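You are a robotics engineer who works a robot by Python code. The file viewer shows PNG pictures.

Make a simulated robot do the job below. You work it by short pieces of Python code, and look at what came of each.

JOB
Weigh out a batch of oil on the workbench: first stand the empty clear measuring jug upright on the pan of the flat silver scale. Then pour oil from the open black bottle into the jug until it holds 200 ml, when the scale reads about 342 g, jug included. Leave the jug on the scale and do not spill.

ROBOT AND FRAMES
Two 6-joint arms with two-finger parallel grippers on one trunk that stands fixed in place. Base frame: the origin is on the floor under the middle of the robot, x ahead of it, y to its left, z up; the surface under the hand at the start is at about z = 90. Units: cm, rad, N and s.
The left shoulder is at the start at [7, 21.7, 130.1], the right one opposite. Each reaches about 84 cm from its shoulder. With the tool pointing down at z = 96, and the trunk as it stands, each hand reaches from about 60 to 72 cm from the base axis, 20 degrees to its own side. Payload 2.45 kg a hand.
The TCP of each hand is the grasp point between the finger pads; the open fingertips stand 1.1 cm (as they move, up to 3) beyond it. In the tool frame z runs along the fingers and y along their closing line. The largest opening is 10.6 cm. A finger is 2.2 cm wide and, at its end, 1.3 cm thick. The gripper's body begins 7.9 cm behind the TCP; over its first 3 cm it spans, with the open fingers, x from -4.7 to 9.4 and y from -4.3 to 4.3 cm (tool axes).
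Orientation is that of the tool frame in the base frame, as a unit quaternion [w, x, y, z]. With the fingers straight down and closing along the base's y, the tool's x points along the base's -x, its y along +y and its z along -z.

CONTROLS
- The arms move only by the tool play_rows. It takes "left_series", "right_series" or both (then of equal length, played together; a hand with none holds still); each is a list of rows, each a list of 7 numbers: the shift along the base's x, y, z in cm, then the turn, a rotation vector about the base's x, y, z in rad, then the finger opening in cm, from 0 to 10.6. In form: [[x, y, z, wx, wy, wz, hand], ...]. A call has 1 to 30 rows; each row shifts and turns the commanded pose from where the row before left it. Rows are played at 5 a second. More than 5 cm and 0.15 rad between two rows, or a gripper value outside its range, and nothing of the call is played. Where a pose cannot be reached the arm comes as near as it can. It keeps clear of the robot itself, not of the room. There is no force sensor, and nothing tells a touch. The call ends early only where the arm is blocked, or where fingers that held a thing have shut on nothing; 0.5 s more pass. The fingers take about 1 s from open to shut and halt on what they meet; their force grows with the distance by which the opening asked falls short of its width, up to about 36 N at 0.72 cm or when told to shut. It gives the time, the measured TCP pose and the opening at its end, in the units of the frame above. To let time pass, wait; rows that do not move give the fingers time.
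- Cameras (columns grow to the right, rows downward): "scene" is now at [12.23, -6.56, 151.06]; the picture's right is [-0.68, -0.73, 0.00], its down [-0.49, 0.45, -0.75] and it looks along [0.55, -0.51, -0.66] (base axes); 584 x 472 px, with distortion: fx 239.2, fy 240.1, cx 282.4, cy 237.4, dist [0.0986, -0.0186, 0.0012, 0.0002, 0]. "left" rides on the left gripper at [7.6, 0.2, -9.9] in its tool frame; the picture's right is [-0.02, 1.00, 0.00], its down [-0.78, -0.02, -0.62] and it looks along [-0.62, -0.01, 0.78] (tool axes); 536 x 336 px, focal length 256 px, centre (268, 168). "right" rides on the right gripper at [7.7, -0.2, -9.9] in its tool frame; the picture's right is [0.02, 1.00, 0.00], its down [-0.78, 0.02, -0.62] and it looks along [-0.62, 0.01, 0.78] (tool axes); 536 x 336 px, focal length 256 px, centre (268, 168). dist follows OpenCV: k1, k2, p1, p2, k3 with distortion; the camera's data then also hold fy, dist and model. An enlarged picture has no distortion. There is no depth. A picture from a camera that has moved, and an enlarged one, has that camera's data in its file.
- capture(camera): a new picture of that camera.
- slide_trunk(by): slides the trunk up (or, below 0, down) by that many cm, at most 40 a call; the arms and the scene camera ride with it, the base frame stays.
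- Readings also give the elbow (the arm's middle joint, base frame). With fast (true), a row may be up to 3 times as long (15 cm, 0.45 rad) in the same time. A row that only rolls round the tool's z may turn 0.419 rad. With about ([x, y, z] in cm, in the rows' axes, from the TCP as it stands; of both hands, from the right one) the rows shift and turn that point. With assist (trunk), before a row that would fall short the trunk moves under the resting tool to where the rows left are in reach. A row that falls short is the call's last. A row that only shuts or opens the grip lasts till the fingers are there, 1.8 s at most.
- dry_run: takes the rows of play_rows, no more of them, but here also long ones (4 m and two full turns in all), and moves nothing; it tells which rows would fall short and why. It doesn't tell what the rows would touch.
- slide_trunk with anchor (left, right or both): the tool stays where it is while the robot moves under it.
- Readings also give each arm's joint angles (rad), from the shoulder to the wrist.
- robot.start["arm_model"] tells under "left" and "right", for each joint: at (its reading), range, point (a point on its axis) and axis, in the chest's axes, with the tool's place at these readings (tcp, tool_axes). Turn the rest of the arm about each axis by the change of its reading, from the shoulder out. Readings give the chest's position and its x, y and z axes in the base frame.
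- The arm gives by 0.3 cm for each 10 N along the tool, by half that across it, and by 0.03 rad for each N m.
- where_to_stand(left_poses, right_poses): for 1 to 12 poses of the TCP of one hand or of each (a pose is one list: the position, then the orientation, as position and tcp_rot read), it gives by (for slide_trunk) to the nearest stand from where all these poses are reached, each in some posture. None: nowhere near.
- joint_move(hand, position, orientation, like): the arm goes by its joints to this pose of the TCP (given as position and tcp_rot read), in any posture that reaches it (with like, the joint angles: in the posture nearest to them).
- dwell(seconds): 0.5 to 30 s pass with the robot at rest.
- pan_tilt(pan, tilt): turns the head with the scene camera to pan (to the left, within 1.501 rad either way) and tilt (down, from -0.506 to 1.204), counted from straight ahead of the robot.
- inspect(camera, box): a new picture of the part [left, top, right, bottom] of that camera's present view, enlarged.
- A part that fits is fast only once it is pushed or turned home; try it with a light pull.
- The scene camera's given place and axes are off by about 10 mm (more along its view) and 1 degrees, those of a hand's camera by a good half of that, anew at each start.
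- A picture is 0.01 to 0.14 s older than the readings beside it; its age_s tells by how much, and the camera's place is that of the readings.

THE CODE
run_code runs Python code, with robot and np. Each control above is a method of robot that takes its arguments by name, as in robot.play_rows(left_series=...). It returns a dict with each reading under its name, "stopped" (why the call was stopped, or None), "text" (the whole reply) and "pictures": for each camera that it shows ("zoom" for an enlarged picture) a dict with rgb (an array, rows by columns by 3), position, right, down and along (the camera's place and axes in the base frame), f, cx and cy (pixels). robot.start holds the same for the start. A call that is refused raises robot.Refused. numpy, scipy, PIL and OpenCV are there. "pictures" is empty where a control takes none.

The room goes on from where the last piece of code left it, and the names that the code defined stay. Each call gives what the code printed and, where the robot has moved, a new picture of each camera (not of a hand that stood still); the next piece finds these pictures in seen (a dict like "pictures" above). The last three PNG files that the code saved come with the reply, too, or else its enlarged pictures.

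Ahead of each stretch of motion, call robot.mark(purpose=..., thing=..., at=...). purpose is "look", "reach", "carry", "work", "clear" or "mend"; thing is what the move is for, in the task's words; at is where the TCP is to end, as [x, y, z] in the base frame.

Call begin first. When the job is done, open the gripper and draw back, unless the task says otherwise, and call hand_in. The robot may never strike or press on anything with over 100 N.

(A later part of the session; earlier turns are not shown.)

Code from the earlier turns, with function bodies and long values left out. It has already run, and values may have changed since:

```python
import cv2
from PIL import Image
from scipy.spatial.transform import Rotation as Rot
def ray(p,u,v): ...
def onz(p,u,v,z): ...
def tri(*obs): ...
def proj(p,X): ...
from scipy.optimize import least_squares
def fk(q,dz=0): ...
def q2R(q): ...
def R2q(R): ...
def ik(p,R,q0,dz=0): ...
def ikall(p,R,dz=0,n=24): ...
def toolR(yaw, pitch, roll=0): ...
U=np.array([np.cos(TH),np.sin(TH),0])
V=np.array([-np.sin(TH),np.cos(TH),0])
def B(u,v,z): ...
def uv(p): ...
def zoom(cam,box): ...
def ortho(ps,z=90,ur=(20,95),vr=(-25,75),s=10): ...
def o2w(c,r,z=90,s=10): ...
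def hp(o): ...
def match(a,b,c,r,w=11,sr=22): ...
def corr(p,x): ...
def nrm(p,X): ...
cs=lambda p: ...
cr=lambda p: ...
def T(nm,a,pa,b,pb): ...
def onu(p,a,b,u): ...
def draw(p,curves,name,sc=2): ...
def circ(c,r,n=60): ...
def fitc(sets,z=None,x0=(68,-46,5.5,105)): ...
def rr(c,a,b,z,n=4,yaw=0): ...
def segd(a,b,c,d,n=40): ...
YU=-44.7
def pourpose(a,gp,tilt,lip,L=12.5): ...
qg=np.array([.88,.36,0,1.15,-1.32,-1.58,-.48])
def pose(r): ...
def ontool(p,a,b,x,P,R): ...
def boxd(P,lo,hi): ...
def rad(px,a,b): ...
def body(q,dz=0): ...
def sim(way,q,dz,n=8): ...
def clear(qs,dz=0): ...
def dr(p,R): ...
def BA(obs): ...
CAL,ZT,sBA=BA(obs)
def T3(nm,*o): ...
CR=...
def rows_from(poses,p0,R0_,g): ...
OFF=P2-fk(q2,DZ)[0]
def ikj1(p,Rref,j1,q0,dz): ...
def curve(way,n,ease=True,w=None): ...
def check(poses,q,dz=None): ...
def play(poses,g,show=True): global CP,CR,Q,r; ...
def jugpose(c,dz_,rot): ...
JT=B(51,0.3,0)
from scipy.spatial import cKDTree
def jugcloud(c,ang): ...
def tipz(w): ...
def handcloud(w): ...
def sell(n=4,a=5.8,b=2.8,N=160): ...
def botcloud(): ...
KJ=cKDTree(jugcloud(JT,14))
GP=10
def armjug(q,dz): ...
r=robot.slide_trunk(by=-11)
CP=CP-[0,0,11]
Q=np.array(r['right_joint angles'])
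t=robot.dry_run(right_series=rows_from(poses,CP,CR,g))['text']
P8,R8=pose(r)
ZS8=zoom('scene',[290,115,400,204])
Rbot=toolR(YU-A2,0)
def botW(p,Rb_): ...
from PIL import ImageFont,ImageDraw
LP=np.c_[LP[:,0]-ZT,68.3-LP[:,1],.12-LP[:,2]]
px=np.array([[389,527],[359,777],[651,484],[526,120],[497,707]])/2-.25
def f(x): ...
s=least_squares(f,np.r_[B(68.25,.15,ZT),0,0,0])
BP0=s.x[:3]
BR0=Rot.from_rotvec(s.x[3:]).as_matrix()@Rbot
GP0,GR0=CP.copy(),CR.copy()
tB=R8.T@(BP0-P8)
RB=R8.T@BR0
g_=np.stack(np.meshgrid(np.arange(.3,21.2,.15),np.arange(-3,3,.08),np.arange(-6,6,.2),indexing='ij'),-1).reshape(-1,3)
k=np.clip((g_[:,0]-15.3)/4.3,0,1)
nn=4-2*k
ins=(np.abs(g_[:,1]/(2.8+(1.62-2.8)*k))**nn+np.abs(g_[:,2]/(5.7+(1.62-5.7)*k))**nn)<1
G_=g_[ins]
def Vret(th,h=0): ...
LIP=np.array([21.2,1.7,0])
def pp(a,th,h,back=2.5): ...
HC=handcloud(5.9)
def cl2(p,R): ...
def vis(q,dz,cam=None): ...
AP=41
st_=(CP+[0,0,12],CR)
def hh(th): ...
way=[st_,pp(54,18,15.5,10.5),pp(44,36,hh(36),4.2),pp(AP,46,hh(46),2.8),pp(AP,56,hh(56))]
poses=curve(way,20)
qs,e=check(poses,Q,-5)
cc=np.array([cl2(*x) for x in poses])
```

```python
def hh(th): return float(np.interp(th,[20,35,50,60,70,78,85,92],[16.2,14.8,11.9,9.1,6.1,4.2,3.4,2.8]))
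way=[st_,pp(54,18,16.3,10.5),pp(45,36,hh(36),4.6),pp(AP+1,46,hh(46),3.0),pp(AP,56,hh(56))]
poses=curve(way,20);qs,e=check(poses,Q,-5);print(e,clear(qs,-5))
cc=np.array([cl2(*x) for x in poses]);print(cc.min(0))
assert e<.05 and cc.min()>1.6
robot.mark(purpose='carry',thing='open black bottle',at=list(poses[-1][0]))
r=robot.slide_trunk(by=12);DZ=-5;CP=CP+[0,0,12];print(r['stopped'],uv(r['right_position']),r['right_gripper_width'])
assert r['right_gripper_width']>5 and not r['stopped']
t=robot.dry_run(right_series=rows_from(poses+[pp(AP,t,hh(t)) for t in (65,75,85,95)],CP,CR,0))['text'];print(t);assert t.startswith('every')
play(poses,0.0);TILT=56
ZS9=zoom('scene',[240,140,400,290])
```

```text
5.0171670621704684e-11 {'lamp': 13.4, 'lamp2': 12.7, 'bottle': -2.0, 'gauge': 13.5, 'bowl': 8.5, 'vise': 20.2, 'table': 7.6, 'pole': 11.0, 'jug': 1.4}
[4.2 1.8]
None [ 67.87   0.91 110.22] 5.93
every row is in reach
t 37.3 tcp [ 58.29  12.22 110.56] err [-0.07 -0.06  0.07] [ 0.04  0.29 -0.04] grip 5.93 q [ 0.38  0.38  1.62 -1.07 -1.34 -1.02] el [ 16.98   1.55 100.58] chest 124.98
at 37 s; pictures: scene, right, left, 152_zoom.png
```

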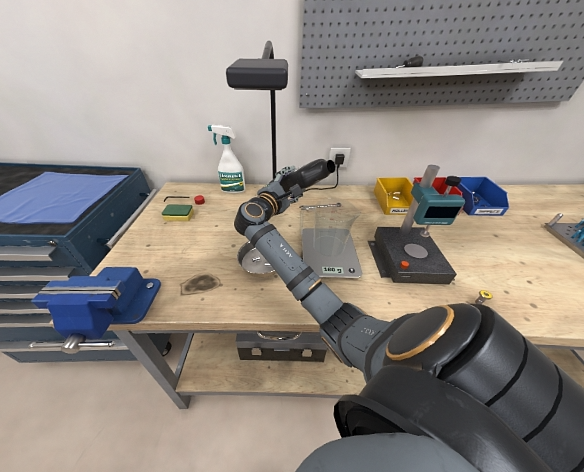

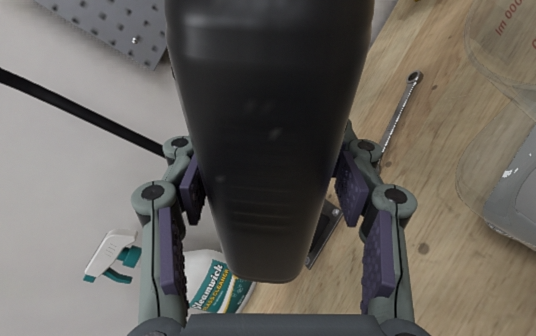

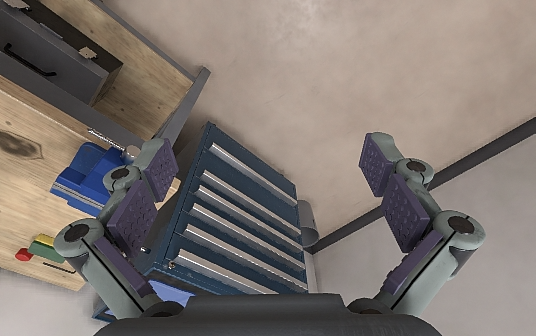

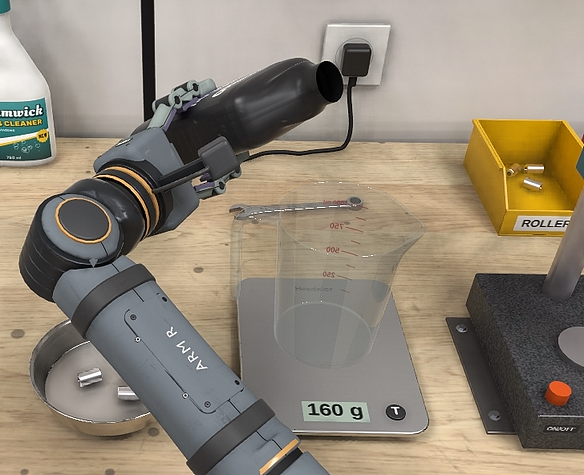

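```python
import time
FONT=ImageFont.load_default(120)
def normg(m):
    ys,xs=np.where(m>.5);m=m[ys.min():ys.max()+1,xs.min():xs.max()+1]
    t=cv2.GaussianBlur(cv2.resize(m.astype(np.float32),(20,30),interpolation=cv2.INTER_AREA),(0,0),1.0);t=t-t.mean();return t/np.linalg.norm(t)
TM=[]
for d in range(10):
    for sw in (3,5):
        im=Image.new('L',(160,180));ImageDraw.Draw(im).text((20,10),str(d),font=FONT,fill=255,stroke_width=sw,stroke_fill=255);TM.append((d,normg(np.array(im)/255.)))
BOX=[280,178,390,282]
def glyphs(z):
    o=ortho([cs(z)],91.9,(39.45,41.75),(-2.55,3.15),40);g=cv2.cvtColor(o,cv2.COLOR_RGB2GRAY).astype(np.float32)
    hi,lo=np.percentile(g,80),np.percentile(g,3);m=np.clip((hi-g)/(hi-lo+1e-6),0,1)
    return o,m
ZD=zoom('scene',BOX);o,m=glyphs(ZD)
n,lab,stt,_=cv2.connectedComponentsWithStats((m>.5).astype(np.uint8));print(stt)
Image.fromarray(cv2.resize(o,None,fx=3,fy=3)).save('a.png')
P9,R9=pose(r);W=botW(P9+R9@tB,R9@RB)
draw(cs(ZS9),[W[50*k:50*k+50] for k in (19,27)]+[circ(JT+[0,0,106.2],5.95)],'b.png')
Image.fromarray(cv2.resize(np.hstack([np.uint8(255*(t-t.min())/np.ptp(t)) for d,t in TM]),None,fx=2,fy=2)).save('c.png')
```

```text
[[    0     0   227    91 15804]
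 [   14    10    38    56   910]
 [   57    11    39    55  1264]
 [  101    10    39    57  1251]
 [  169    23    40    60  1428]]
at 37 s; pictures: a.png, b.png, c.png
```

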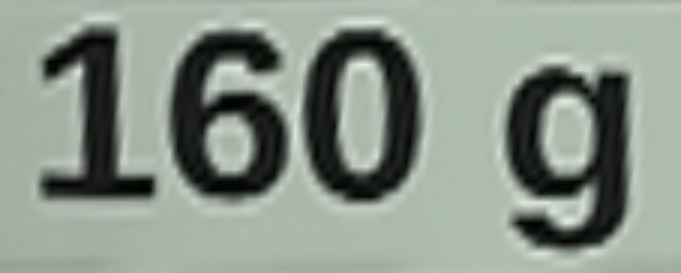

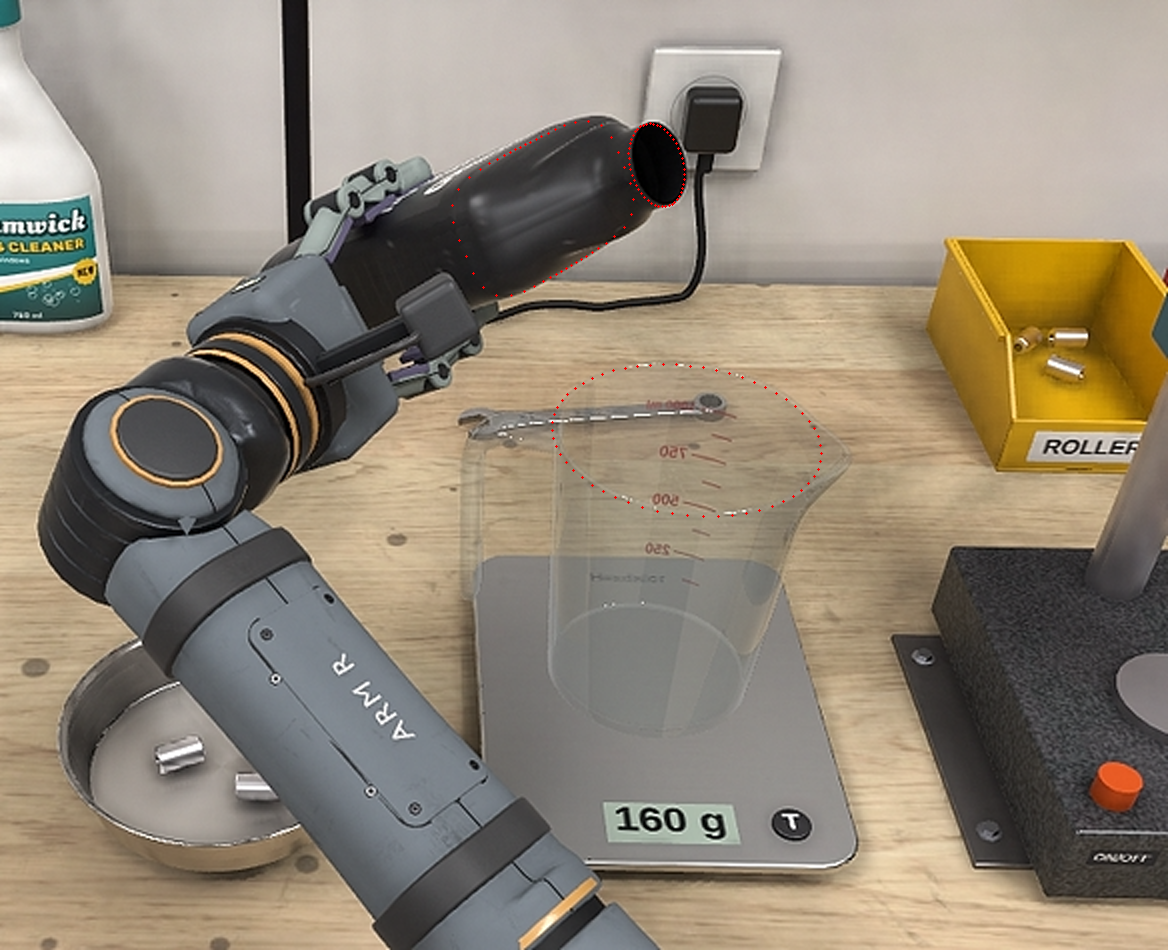

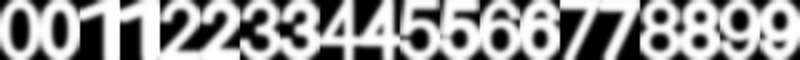

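```python
SH=np.float32([[1,0.035,-1.3],[0,1,0]])
def cells(m):
    m=cv2.warpAffine(m,SH,m.shape[::-1]);m[:3]=0;m[78:]=0;m[:,:3]=0
    col=m[8:70].sum(0);c1=47+int(np.argmin(col[47:63]));c2=91+int(np.argmin(col[91:107]))
    return [m[:,0:c1],m[:,c1:c2],m[:,c2:154]]
TM=[t for t in TM if t[0]!=1]+[(1,normg(cells(m)[0]))]
def ocr(z,verbose=False):
    o,m=glyphs(z);val=0;conf=1
    try:
        for i,c in enumerate(cells(m)):
            t=normg(c);sc=np.full(10,-1.)
            for d,tm in TM: sc[d]=max(sc[d],(t*tm).sum())
            if i==0: sc[[0,5,6,7,8,9]]=-1
            if verbose: print(sc)
            val=val*10+int(sc.argmax());conf=min(conf,sc.max())
    except Exception: return None,0,o
    return val,float(conf),o
t0=time.time();rz=robot.inspect(camera='scene',box=BOX);t1=time.time();print(ocr(rz['pictures']['zoom'],True)[:2],t1-t0,time.time()-t1,rz.keys(),rz.get('clock'))
print(ocr(ZS9,True)[:2])
```

```text
[-1.    1.    0.34 -0.05 -0.1  -1.   -1.   -1.   -1.   -1.  ]
[ 0.68 -0.18 -0.01  0.53  0.02  0.82  0.86 -0.19  0.75  0.51]
[ 0.98 -0.39  0.17  0.53 -0.06  0.54  0.77 -0.25  0.66  0.77]
(160, 0.8594827651977539) 0.941411018371582 0.004678487777709961 dict_keys(['stopped', 'text', '4.60 times; it has an f, cx and cy of its own', 'pictures']) None
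[-1.    0.98  0.36 -0.   -0.1  -1.   -1.   -1.   -1.   -1.  ]
[ 0.68 -0.22 -0.03  0.5   0.04  0.81  0.87 -0.19  0.75  0.51]
[ 0.98 -0.42  0.18  0.55 -0.09  0.53  0.76 -0.25  0.66  0.76]
(160, 0.8737691640853882)
at 37 s; pictures: 155_zoom.png
```

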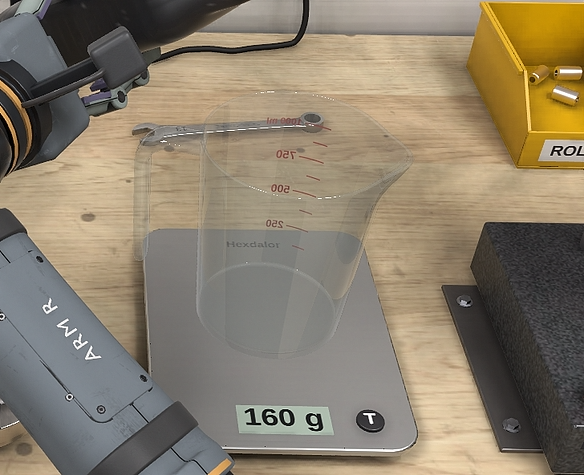

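```python
def holes(c):
    b=(c>.55).astype(np.uint8);ys=np.where(b.any(1))[0];n,lab,s,ce=cv2.connectedComponentsWithStats(np.pad(1-b,1,constant_values=1),connectivity=4)
    h=[(ce[i][1]-1-ys[0])/(ys[-1]-ys[0]) for i in range(1,n) if i!=lab[0,0] and s[i][4]>25]
    if len(h)==0: return [1,2,3,5,7]
    if len(h)>1: return [8]
    return [6] if h[0]>.58 else ([9] if h[0]<.39 else [0,4])
def ocr(z,verbose=False):
    o,m=glyphs(z);val=0;conf=1
    try:
        for i,c in enumerate(cells(m)):
            t=normg(c);sc=np.full(10,-1.)
            for d,tm in TM: sc[d]=max(sc[d],(t*tm).sum())
            sc[holes(c)]+=.15
            if i==0: sc[[0,5,6,7,8,9]]=-1
            if verbose: print(sc)
            val=val*10+int(sc.argmax());conf=min(conf,sc.max())
    except Exception: return None,0,o
    return val,float(conf),o
assert ocr(ZD)[0]==160
HIST=[]
def read():
    z=zoom('scene',BOX);v,c,o=ocr(z);HIST.append((r['clock'],TILT,v,c,o,z));return v,c
def tilt(d,n=1):
    global TILT,r
    if abs(d)<.12: r=robot.dwell(seconds=.6);return
    play([pp(AP,t,hh(t)) for t in np.linspace(TILT,TILT+d,n+1)[1:]],0.0,show=False);TILT+=d
def sheet(h,name):
    ims=[]
    for t,th,v,c,o,z in h:
        im=np.vstack([cv2.resize(o,(150,60)),np.full((18,150,3),255,np.uint8)]);cv2.putText(im,f'{t:.1f} {th:.1f} {v}',(2,73),0,.45,(200,0,0));ims.append(im)
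    ims+=[0*ims[0]]*(-len(ims)%7);Image.fromarray(np.vstack([np.hstack(ims[i:i+7]) for i in range(0,len(ims),7)])).save(name)
robot.mark(purpose='work',thing='oil from the open black bottle into the jug',at=list(pp(AP,82,hh(82))[0]))
why='';good=[];bad=0
try:
    tilt(7,4)
    for it in range(90):
        v,c=read();t=r['clock']
        if r['stopped']: why='stopped';break
        if v is None or c<.62 or v<(good[-1][1] if good else 160)-4:
            bad+=1
            if bad>=2: why='ocr';break
            continue
        bad=0;good.append((t,v))
        if v<=160:
            if TILT>92: why='no oil';break
            tilt(2 if TILT<69 else 1.2,2);continue
        q1_=(good[-1][1]-good[-2][1])/(good[-1][0]-good[-2][0]) if len(good)>1 else v-160
        q2_=(good[-1][1]-good[-3][1])/(good[-1][0]-good[-3][0]) if len(good)>2 else q1_
        qq=max(0,.5*(q1_+q2_) if q1_<12 else q1_);left=342-v-qq*1.1
        if left<=.5+qq*.4: why='target';break
        qd=np.clip(left/5+1.5,3,13)
        d=np.clip(.28*(np.sqrt(qd)-np.sqrt(qq))+min(qq,qd)*.8/45,-1.5,.6)
        if qq>2.5*qd+5: d=min(d,-1.5)
        if TILT+d>96: why='tilt limit';break
        tilt(d)
finally:
    TMAX=TILT;tilt(-9,3)
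read();r=robot.dwell(seconds=1.5);read()
print(why,[(h[0],round(h[1],1),h[2]) for h in HIST]);sheet(HIST,'a.png')
Image.fromarray(HIST[max(0,len(HIST)-14)][5]['rgb']).save('b.png');Image.fromarray(HIST[-1][5]['rgb']).save('c.png')
```

```text
target [(38.7, 63, 160), (40.3, 65, 160), (41.0, 67, 160), (42.0, 69, 160), (42.8, 70.2, 160), (43.7, 71.4, 160), (44.5, 72.6, 160), (45.3, 73.8, 160), (45.9, 75.0, 160), (46.6, 76.2, 160), (47.4, 77.4, 160), (48.1, 78.6, 160), (48.8, 79.8, 160), (49.5, 81.0, 160), (50.2, 82.2, 160), (51.0, 83.4, 160), (51.8, 84.6, 160), (52.6, 85.8, 160), (53.5, 87.0, 160), (54.2, 88.2, 164), (55.0, np.float64(88.7), 174), (55.5, np.float64(89.0), 185), (56.2, np.float64(89.0), 195), (56.8, np.float64(89.1), 200), (57.7, np.float64(89.4), 212), (58.0, np.float64(89.7), 216), (58.8, np.float64(89.9), 226), (59.2, np.float64(90.1), 232), (59.6, np.float64(90.3), 238), (60.2, np.float64(90.4), 246), (60.8, np.float64(90.7), 254), (61.5, np.float64(90.9), 261), (62.0, np.float64(91.2), 270), (62.7, np.float64(91.2), 280), (63.4, np.float64(91.2), 288), (64.1, np.float64(91.2), 296), (64.8, np.float64(91.2), 302), (65.5, np.float64(91.2), 308), (66.2, np.float64(91.2), 315), (66.6, np.float64(91.0), 316), (67.0, np.float64(91.1), 319), (67.7, np.float64(91.1), 323), (68.4, np.float64(91.1), 327), (69.1, np.float64(91.1), 330), (69.8, np.float64(91.1), 333), (70.5, np.float64(91.1), 336), (71.6, np.float64(82.1), 338), (73.2, np.float64(82.1), 333)]
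at 73 s; pictures: scene, right, a.png, b.png, c.png
```

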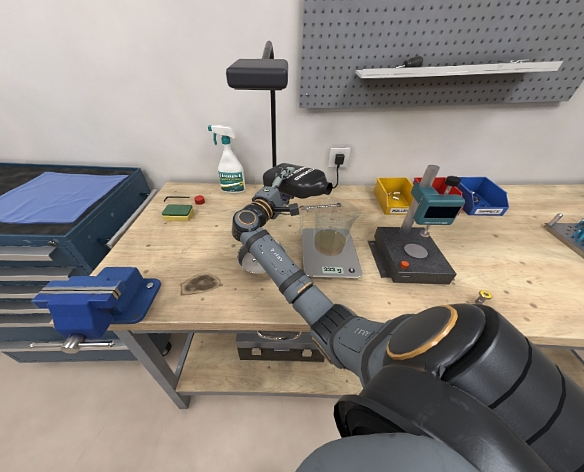

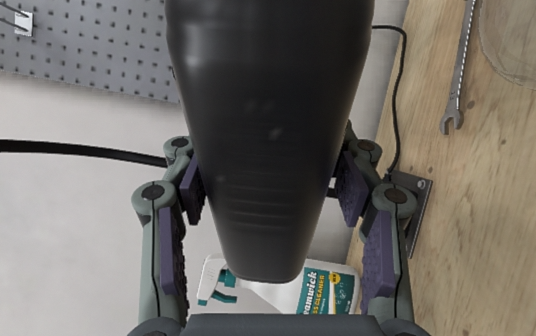

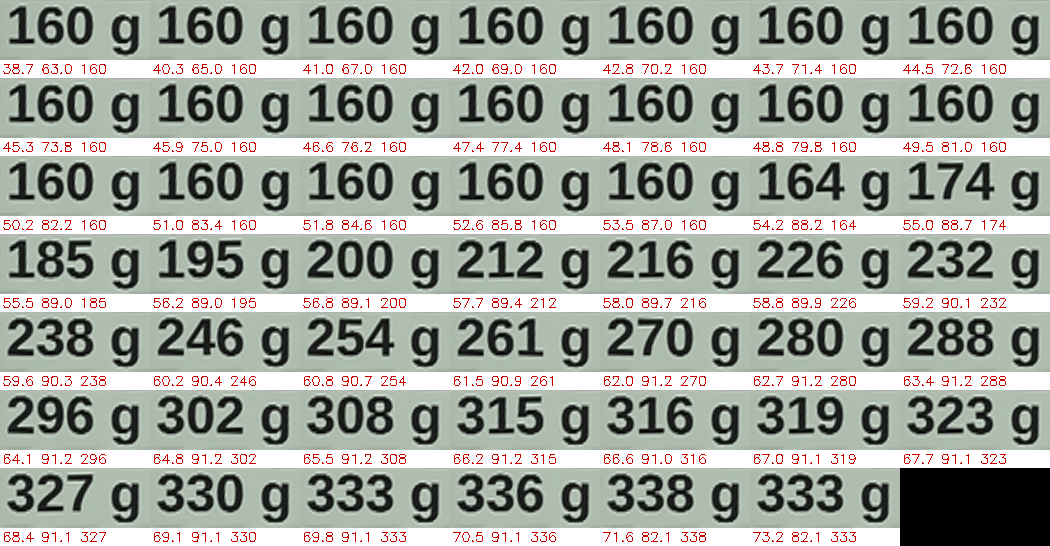

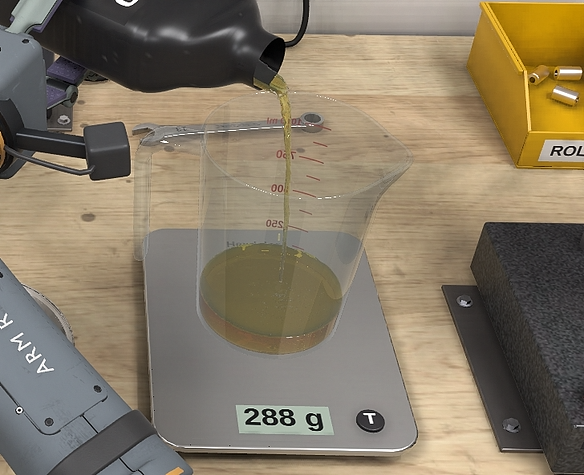

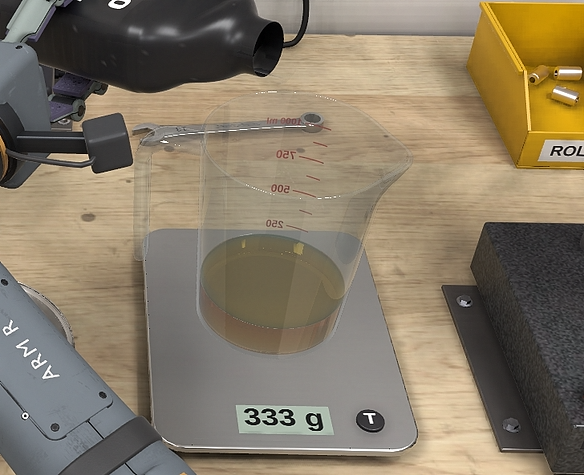

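```python
out=[]
for k in range(5):
    r=robot.dwell(seconds=.6);out.append((r['clock'],read()[0]))
print(out)
ims=[HIST[i][5]['rgb'][:, 100:460] for i in (44,45,46,47)]
Image.fromarray(np.hstack(ims)).save('a.png')
```

```text
[(73.8, 333), (74.4, 333), (75.0, 333), (75.6, 333), (76.4, 333)]
at 76 s; pictures: scene, a.png
```

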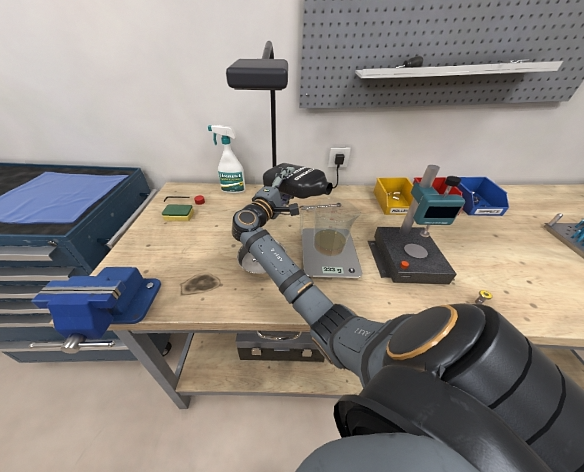

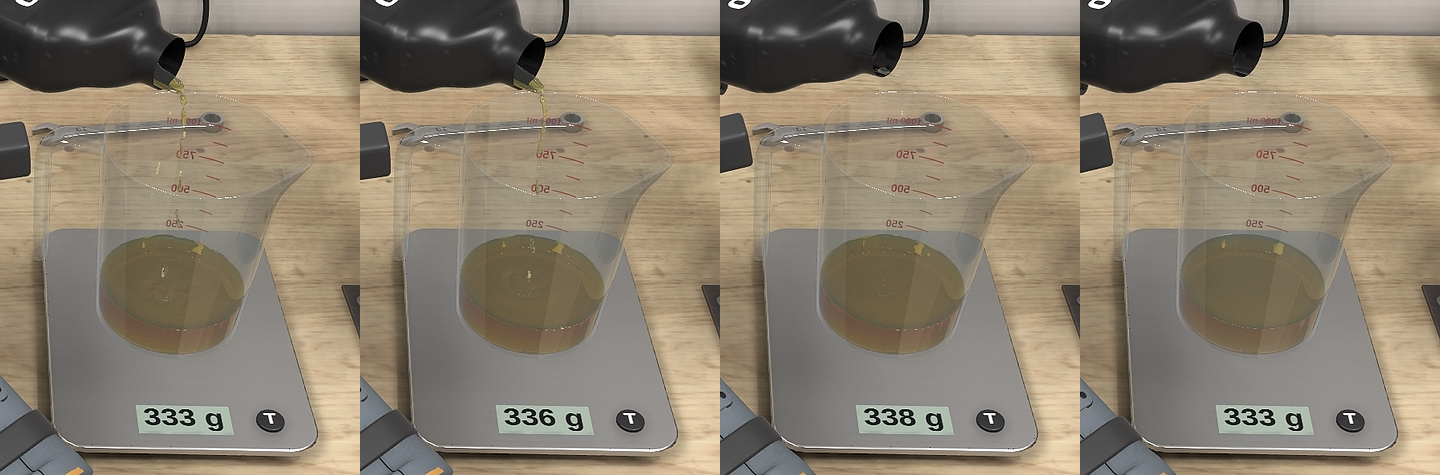

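```python
n0=len(HIST)
robot.mark(purpose='work',thing='oil from the open black bottle into the jug',at=list(pp(AP,91,hh(91))[0]))
try:
    ts=[83.2,84.8,86.4,87.7,88.7,89.5,90.1,90.6,90.9,91.1]
    play([pp(AP,t,hh(t)) for t in ts],0.0,show=False);TILT=91.1;t0=r['clock']
    for it in range(16):
        v,c=read();el=r['clock']-t0
        if v is None or v<330 or v>=344 or (v>=341 and el>=1.8) or (v>=340 and el>=3): break
        if el>3 and v<338: tilt(.3)
        else: r=robot.dwell(seconds=.5)
finally:
    tilt(-9,3)
read();r=robot.dwell(seconds=1.6);read();r=robot.dwell(seconds=.8);read()
print([(h[0],round(h[1],1),h[2]) for h in HIST[n0:]]);sheet(HIST[n0:],'a.png');Image.fromarray(HIST[-1][5]['rgb']).save('c.png')
```

```text
[(78.4, 91.1, 333), (79.0, 91.1, 334), (79.6, 91.1, 336), (80.2, 91.1, 338), (80.9, 91.1, 340), (81.5, 91.1, 342), (82.6, 82.1, 344), (84.3, 82.1, 344), (85.2, 82.1, 344)]
at 85 s; pictures: scene, a.png, c.png
```

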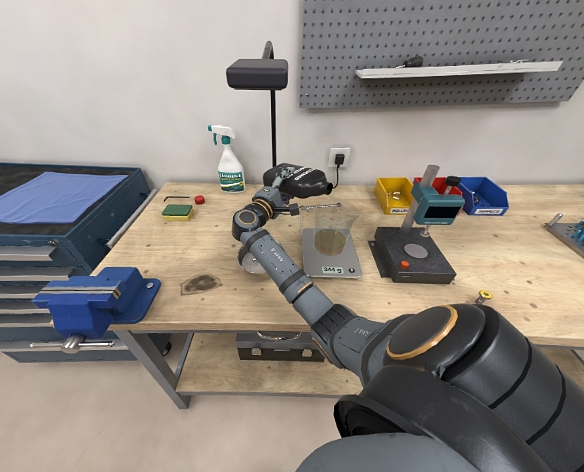

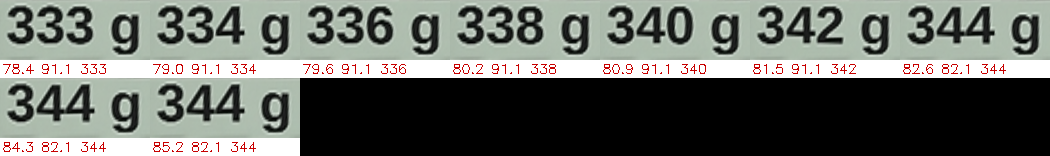

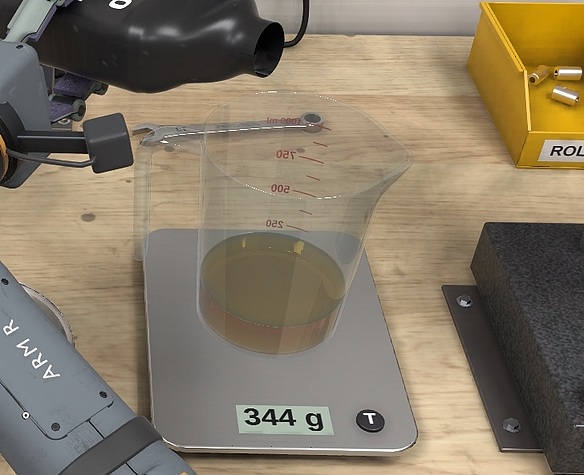

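```python
Rf=toolR(YU-63,GP);off=Rf@tB;off[2]=0
PF=B(68.1,0,0)-off+[0,0,GP0[2]]
way=[(CP,CR),pp(AP,70,hh(70)),pp(AP,56,hh(56)),pp(AP+1,46,hh(46),3.0),pp(45,36,hh(36),4.6),pp(54,18,16.3,10.5),(PF+[0,0,12],Rf)]
poses=curve(way,26);qs,e=check(poses,Q);cc=np.array([cl2(*x) for x in poses+[(PF+[0,0,k],Rf) for k in (9,6,3,0)]]);print(e,qs[-1],cc.min(0),uv(PF),armjug(qs[-1],-17),clear(qs[-1:],-17))
t=robot.dry_run(right_series=rows_from(poses+[(PF+[0,0,11],Rf)],CP,CR,0))['text'];print(t)
assert t.startswith('every') and cc.min()>1.6
robot.mark(purpose='carry',thing='open black bottle',at=list(PF))
play(poses,0.0);assert not r['stopped']
r=robot.slide_trunk(by=-11.2);DZ=-16.2;CP=CP-[0,0,11.2];print(r['stopped'],uv(r['right_position']),r['right_gripper_width'])
assert not r['stopped']
play(curve([(CP,CR),(PF-[0,0,.05],Rf)],3),0.0)
```

```text
2.638422047785251e-10 [ 1.16  0.43  0.    0.37 -1.23 -1.48 -1.58] [2.1 1.9] [67.12  2.21 98.2 ] 8.538764278572254 {'lamp': 28.0, 'lamp2': 25.6, 'bottle': -2.0, 'gauge': 13.9, 'bowl': 2.9, 'vise': 28.0, 'table': 4.6, 'pole': 11.8, 'jug': 1.5}
every row is in reach
t 91.7 tcp [ 67.12   2.07 110.2 ] err [-0.1  -0.09  0.  ] [-0.26 -0.38  0.64] grip 5.93 q [ 1.09  0.44  0.5  -1.2  -1.5  -1.63] el [ 26.77   8.89 115.38] chest 124.98
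None [66.91  2.03 99.03] 5.93
t 94.8 tcp [66.86  2.18 98.32] err [-0.2   0.17  0.17] [-0.41  0.04  0.2 ] grip 5.93 q [ 1.11  0.43  0.44 -1.21 -1.49 -1.59] el [ 26.78   9.19 104.54] chest 113.93
at 95 s; pictures: scene, right, left
```

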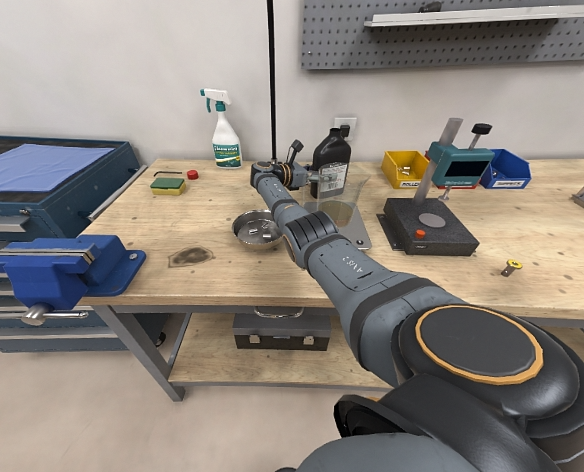

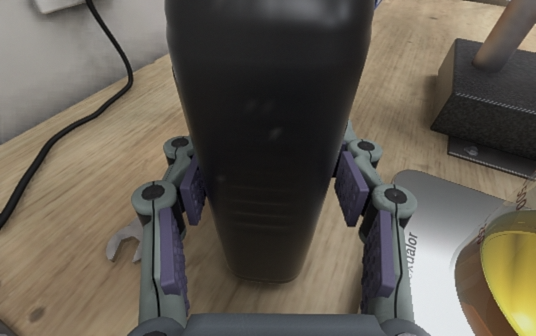

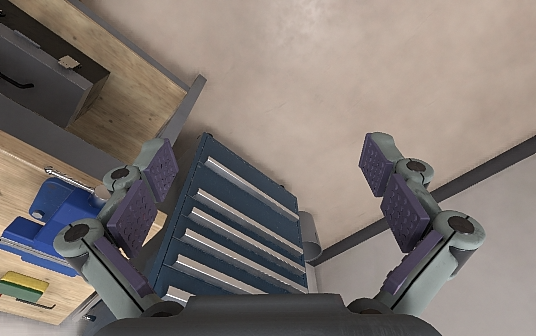

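```python
END=(B(55,18,113),toolR(-75,10))
KB=cKDTree(botW(CP+CR@tB,CR@RB));HO=handcloud(10.6)
up=[(CP+[0,0,k],CR) for k in (0,4,8,12,14)]
poses=curve([up[-1],(B(62.5,11,113),toolR(-95,10)),END],11);qs,e=check(poses,Q,-2.2)
cj=min(KJ.query(p+HO@R.T)[0].min() for p,R in up+poses);cb=min(KB.query(p+HO@R.T)[0].min() for p,R in up+poses)
print(e,cj,cb,clear(qs,-2.2),vis(qs[-1],-2.2));assert cj>1.2 and cb>1.2 and e<.05
robot.mark(purpose='clear',thing='open black bottle',at=list(END[0]))
play([(CP,CR)]*2,[6.8,10.6])
r=robot.slide_trunk(by=14);DZ=-2.2;CP=CP+[0,0,14];assert not r['stopped']
play(poses,10.6)
ZF=zoom('scene',[275,155,415,295]);draw(ZF,[],'a.png');print(ocr(ZF)[:2])
```

```text
1.5058344961254578e-10 2.212146361372467 2.1630655011461766 {'lamp': 10.1, 'lamp2': 9.7, 'bottle': -1.1, 'gauge': 14.8, 'bowl': 13.5, 'vise': 18.8, 'table': 11.0, 'pole': 11.1, 'jug': 5.8} 4.8
t 96.2 tcp [66.82  2.18 98.29] err [-0.23  0.2   0.14] [-0.06  0.1   0.21] grip 10.59 q [ 1.11  0.43  0.44 -1.21 -1.49 -1.59] el [ 26.78   9.19 104.54] chest 113.93
t 102.0 tcp [ 54.68  18.01 113.09] err [-0.23  0.23  0.09] [0.01 0.01 0.06] grip 10.59 q [ 0.48  0.16  1.61 -1.12 -1.44 -2.14] el [ 14.9    8.19 103.45] chest 128.02
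(344, 1.0)
at 102 s; pictures: scene, right, left, a.png
```

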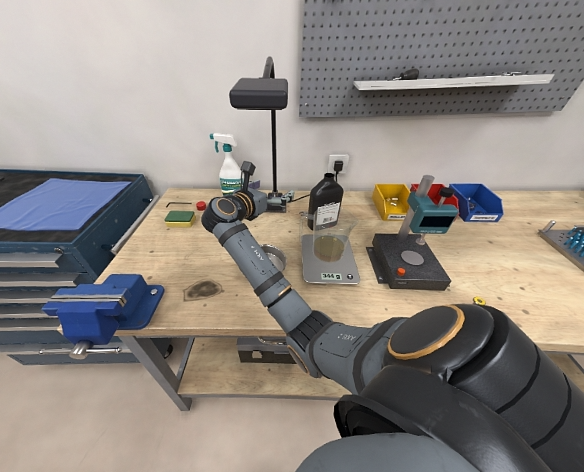

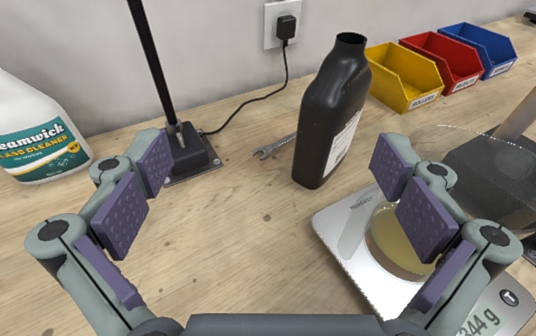

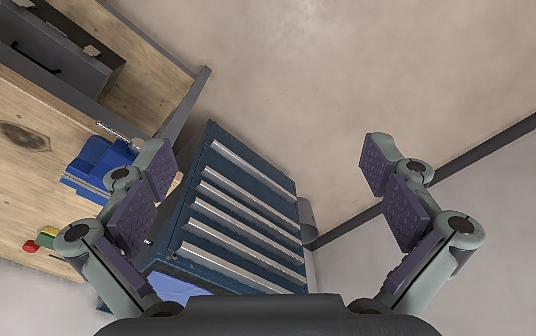

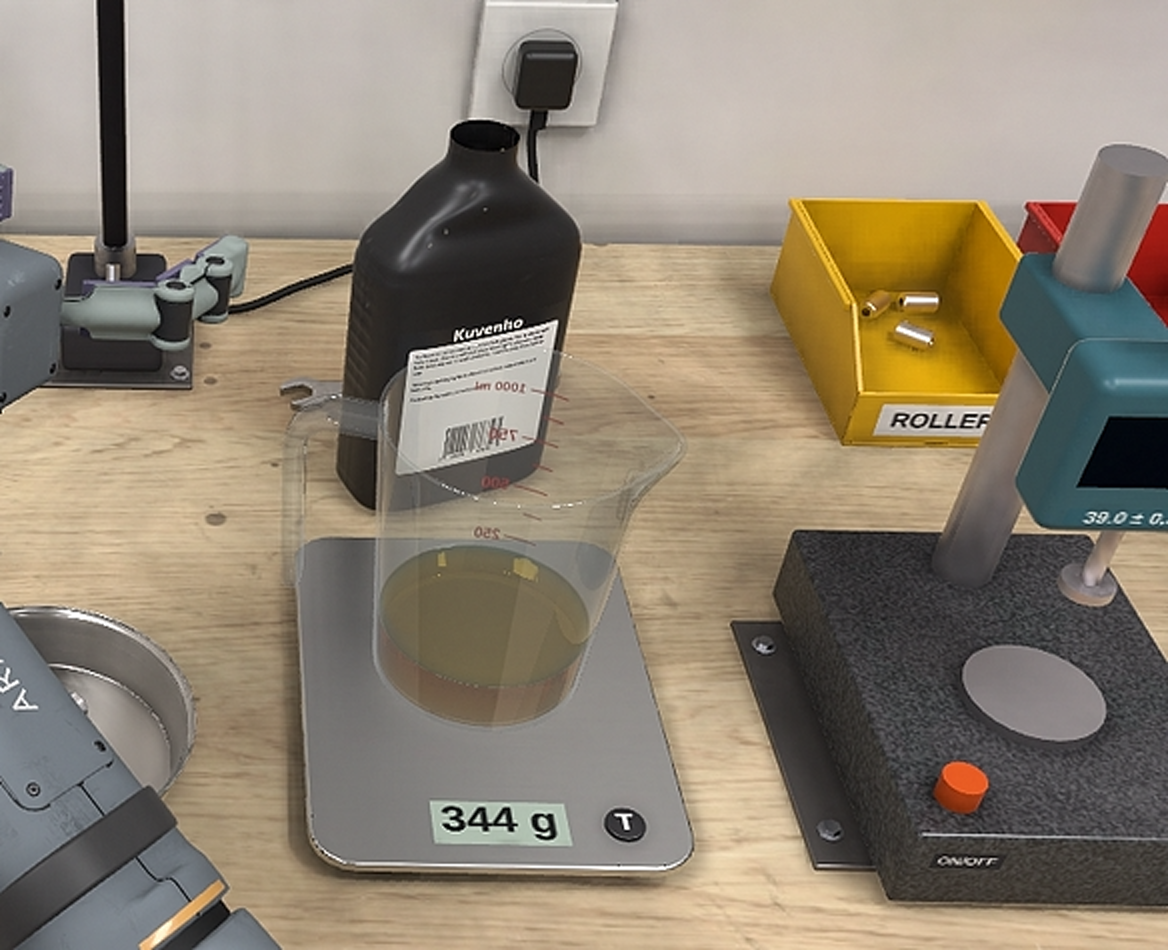

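Request:
hand_in()

```text
Handed in.
```

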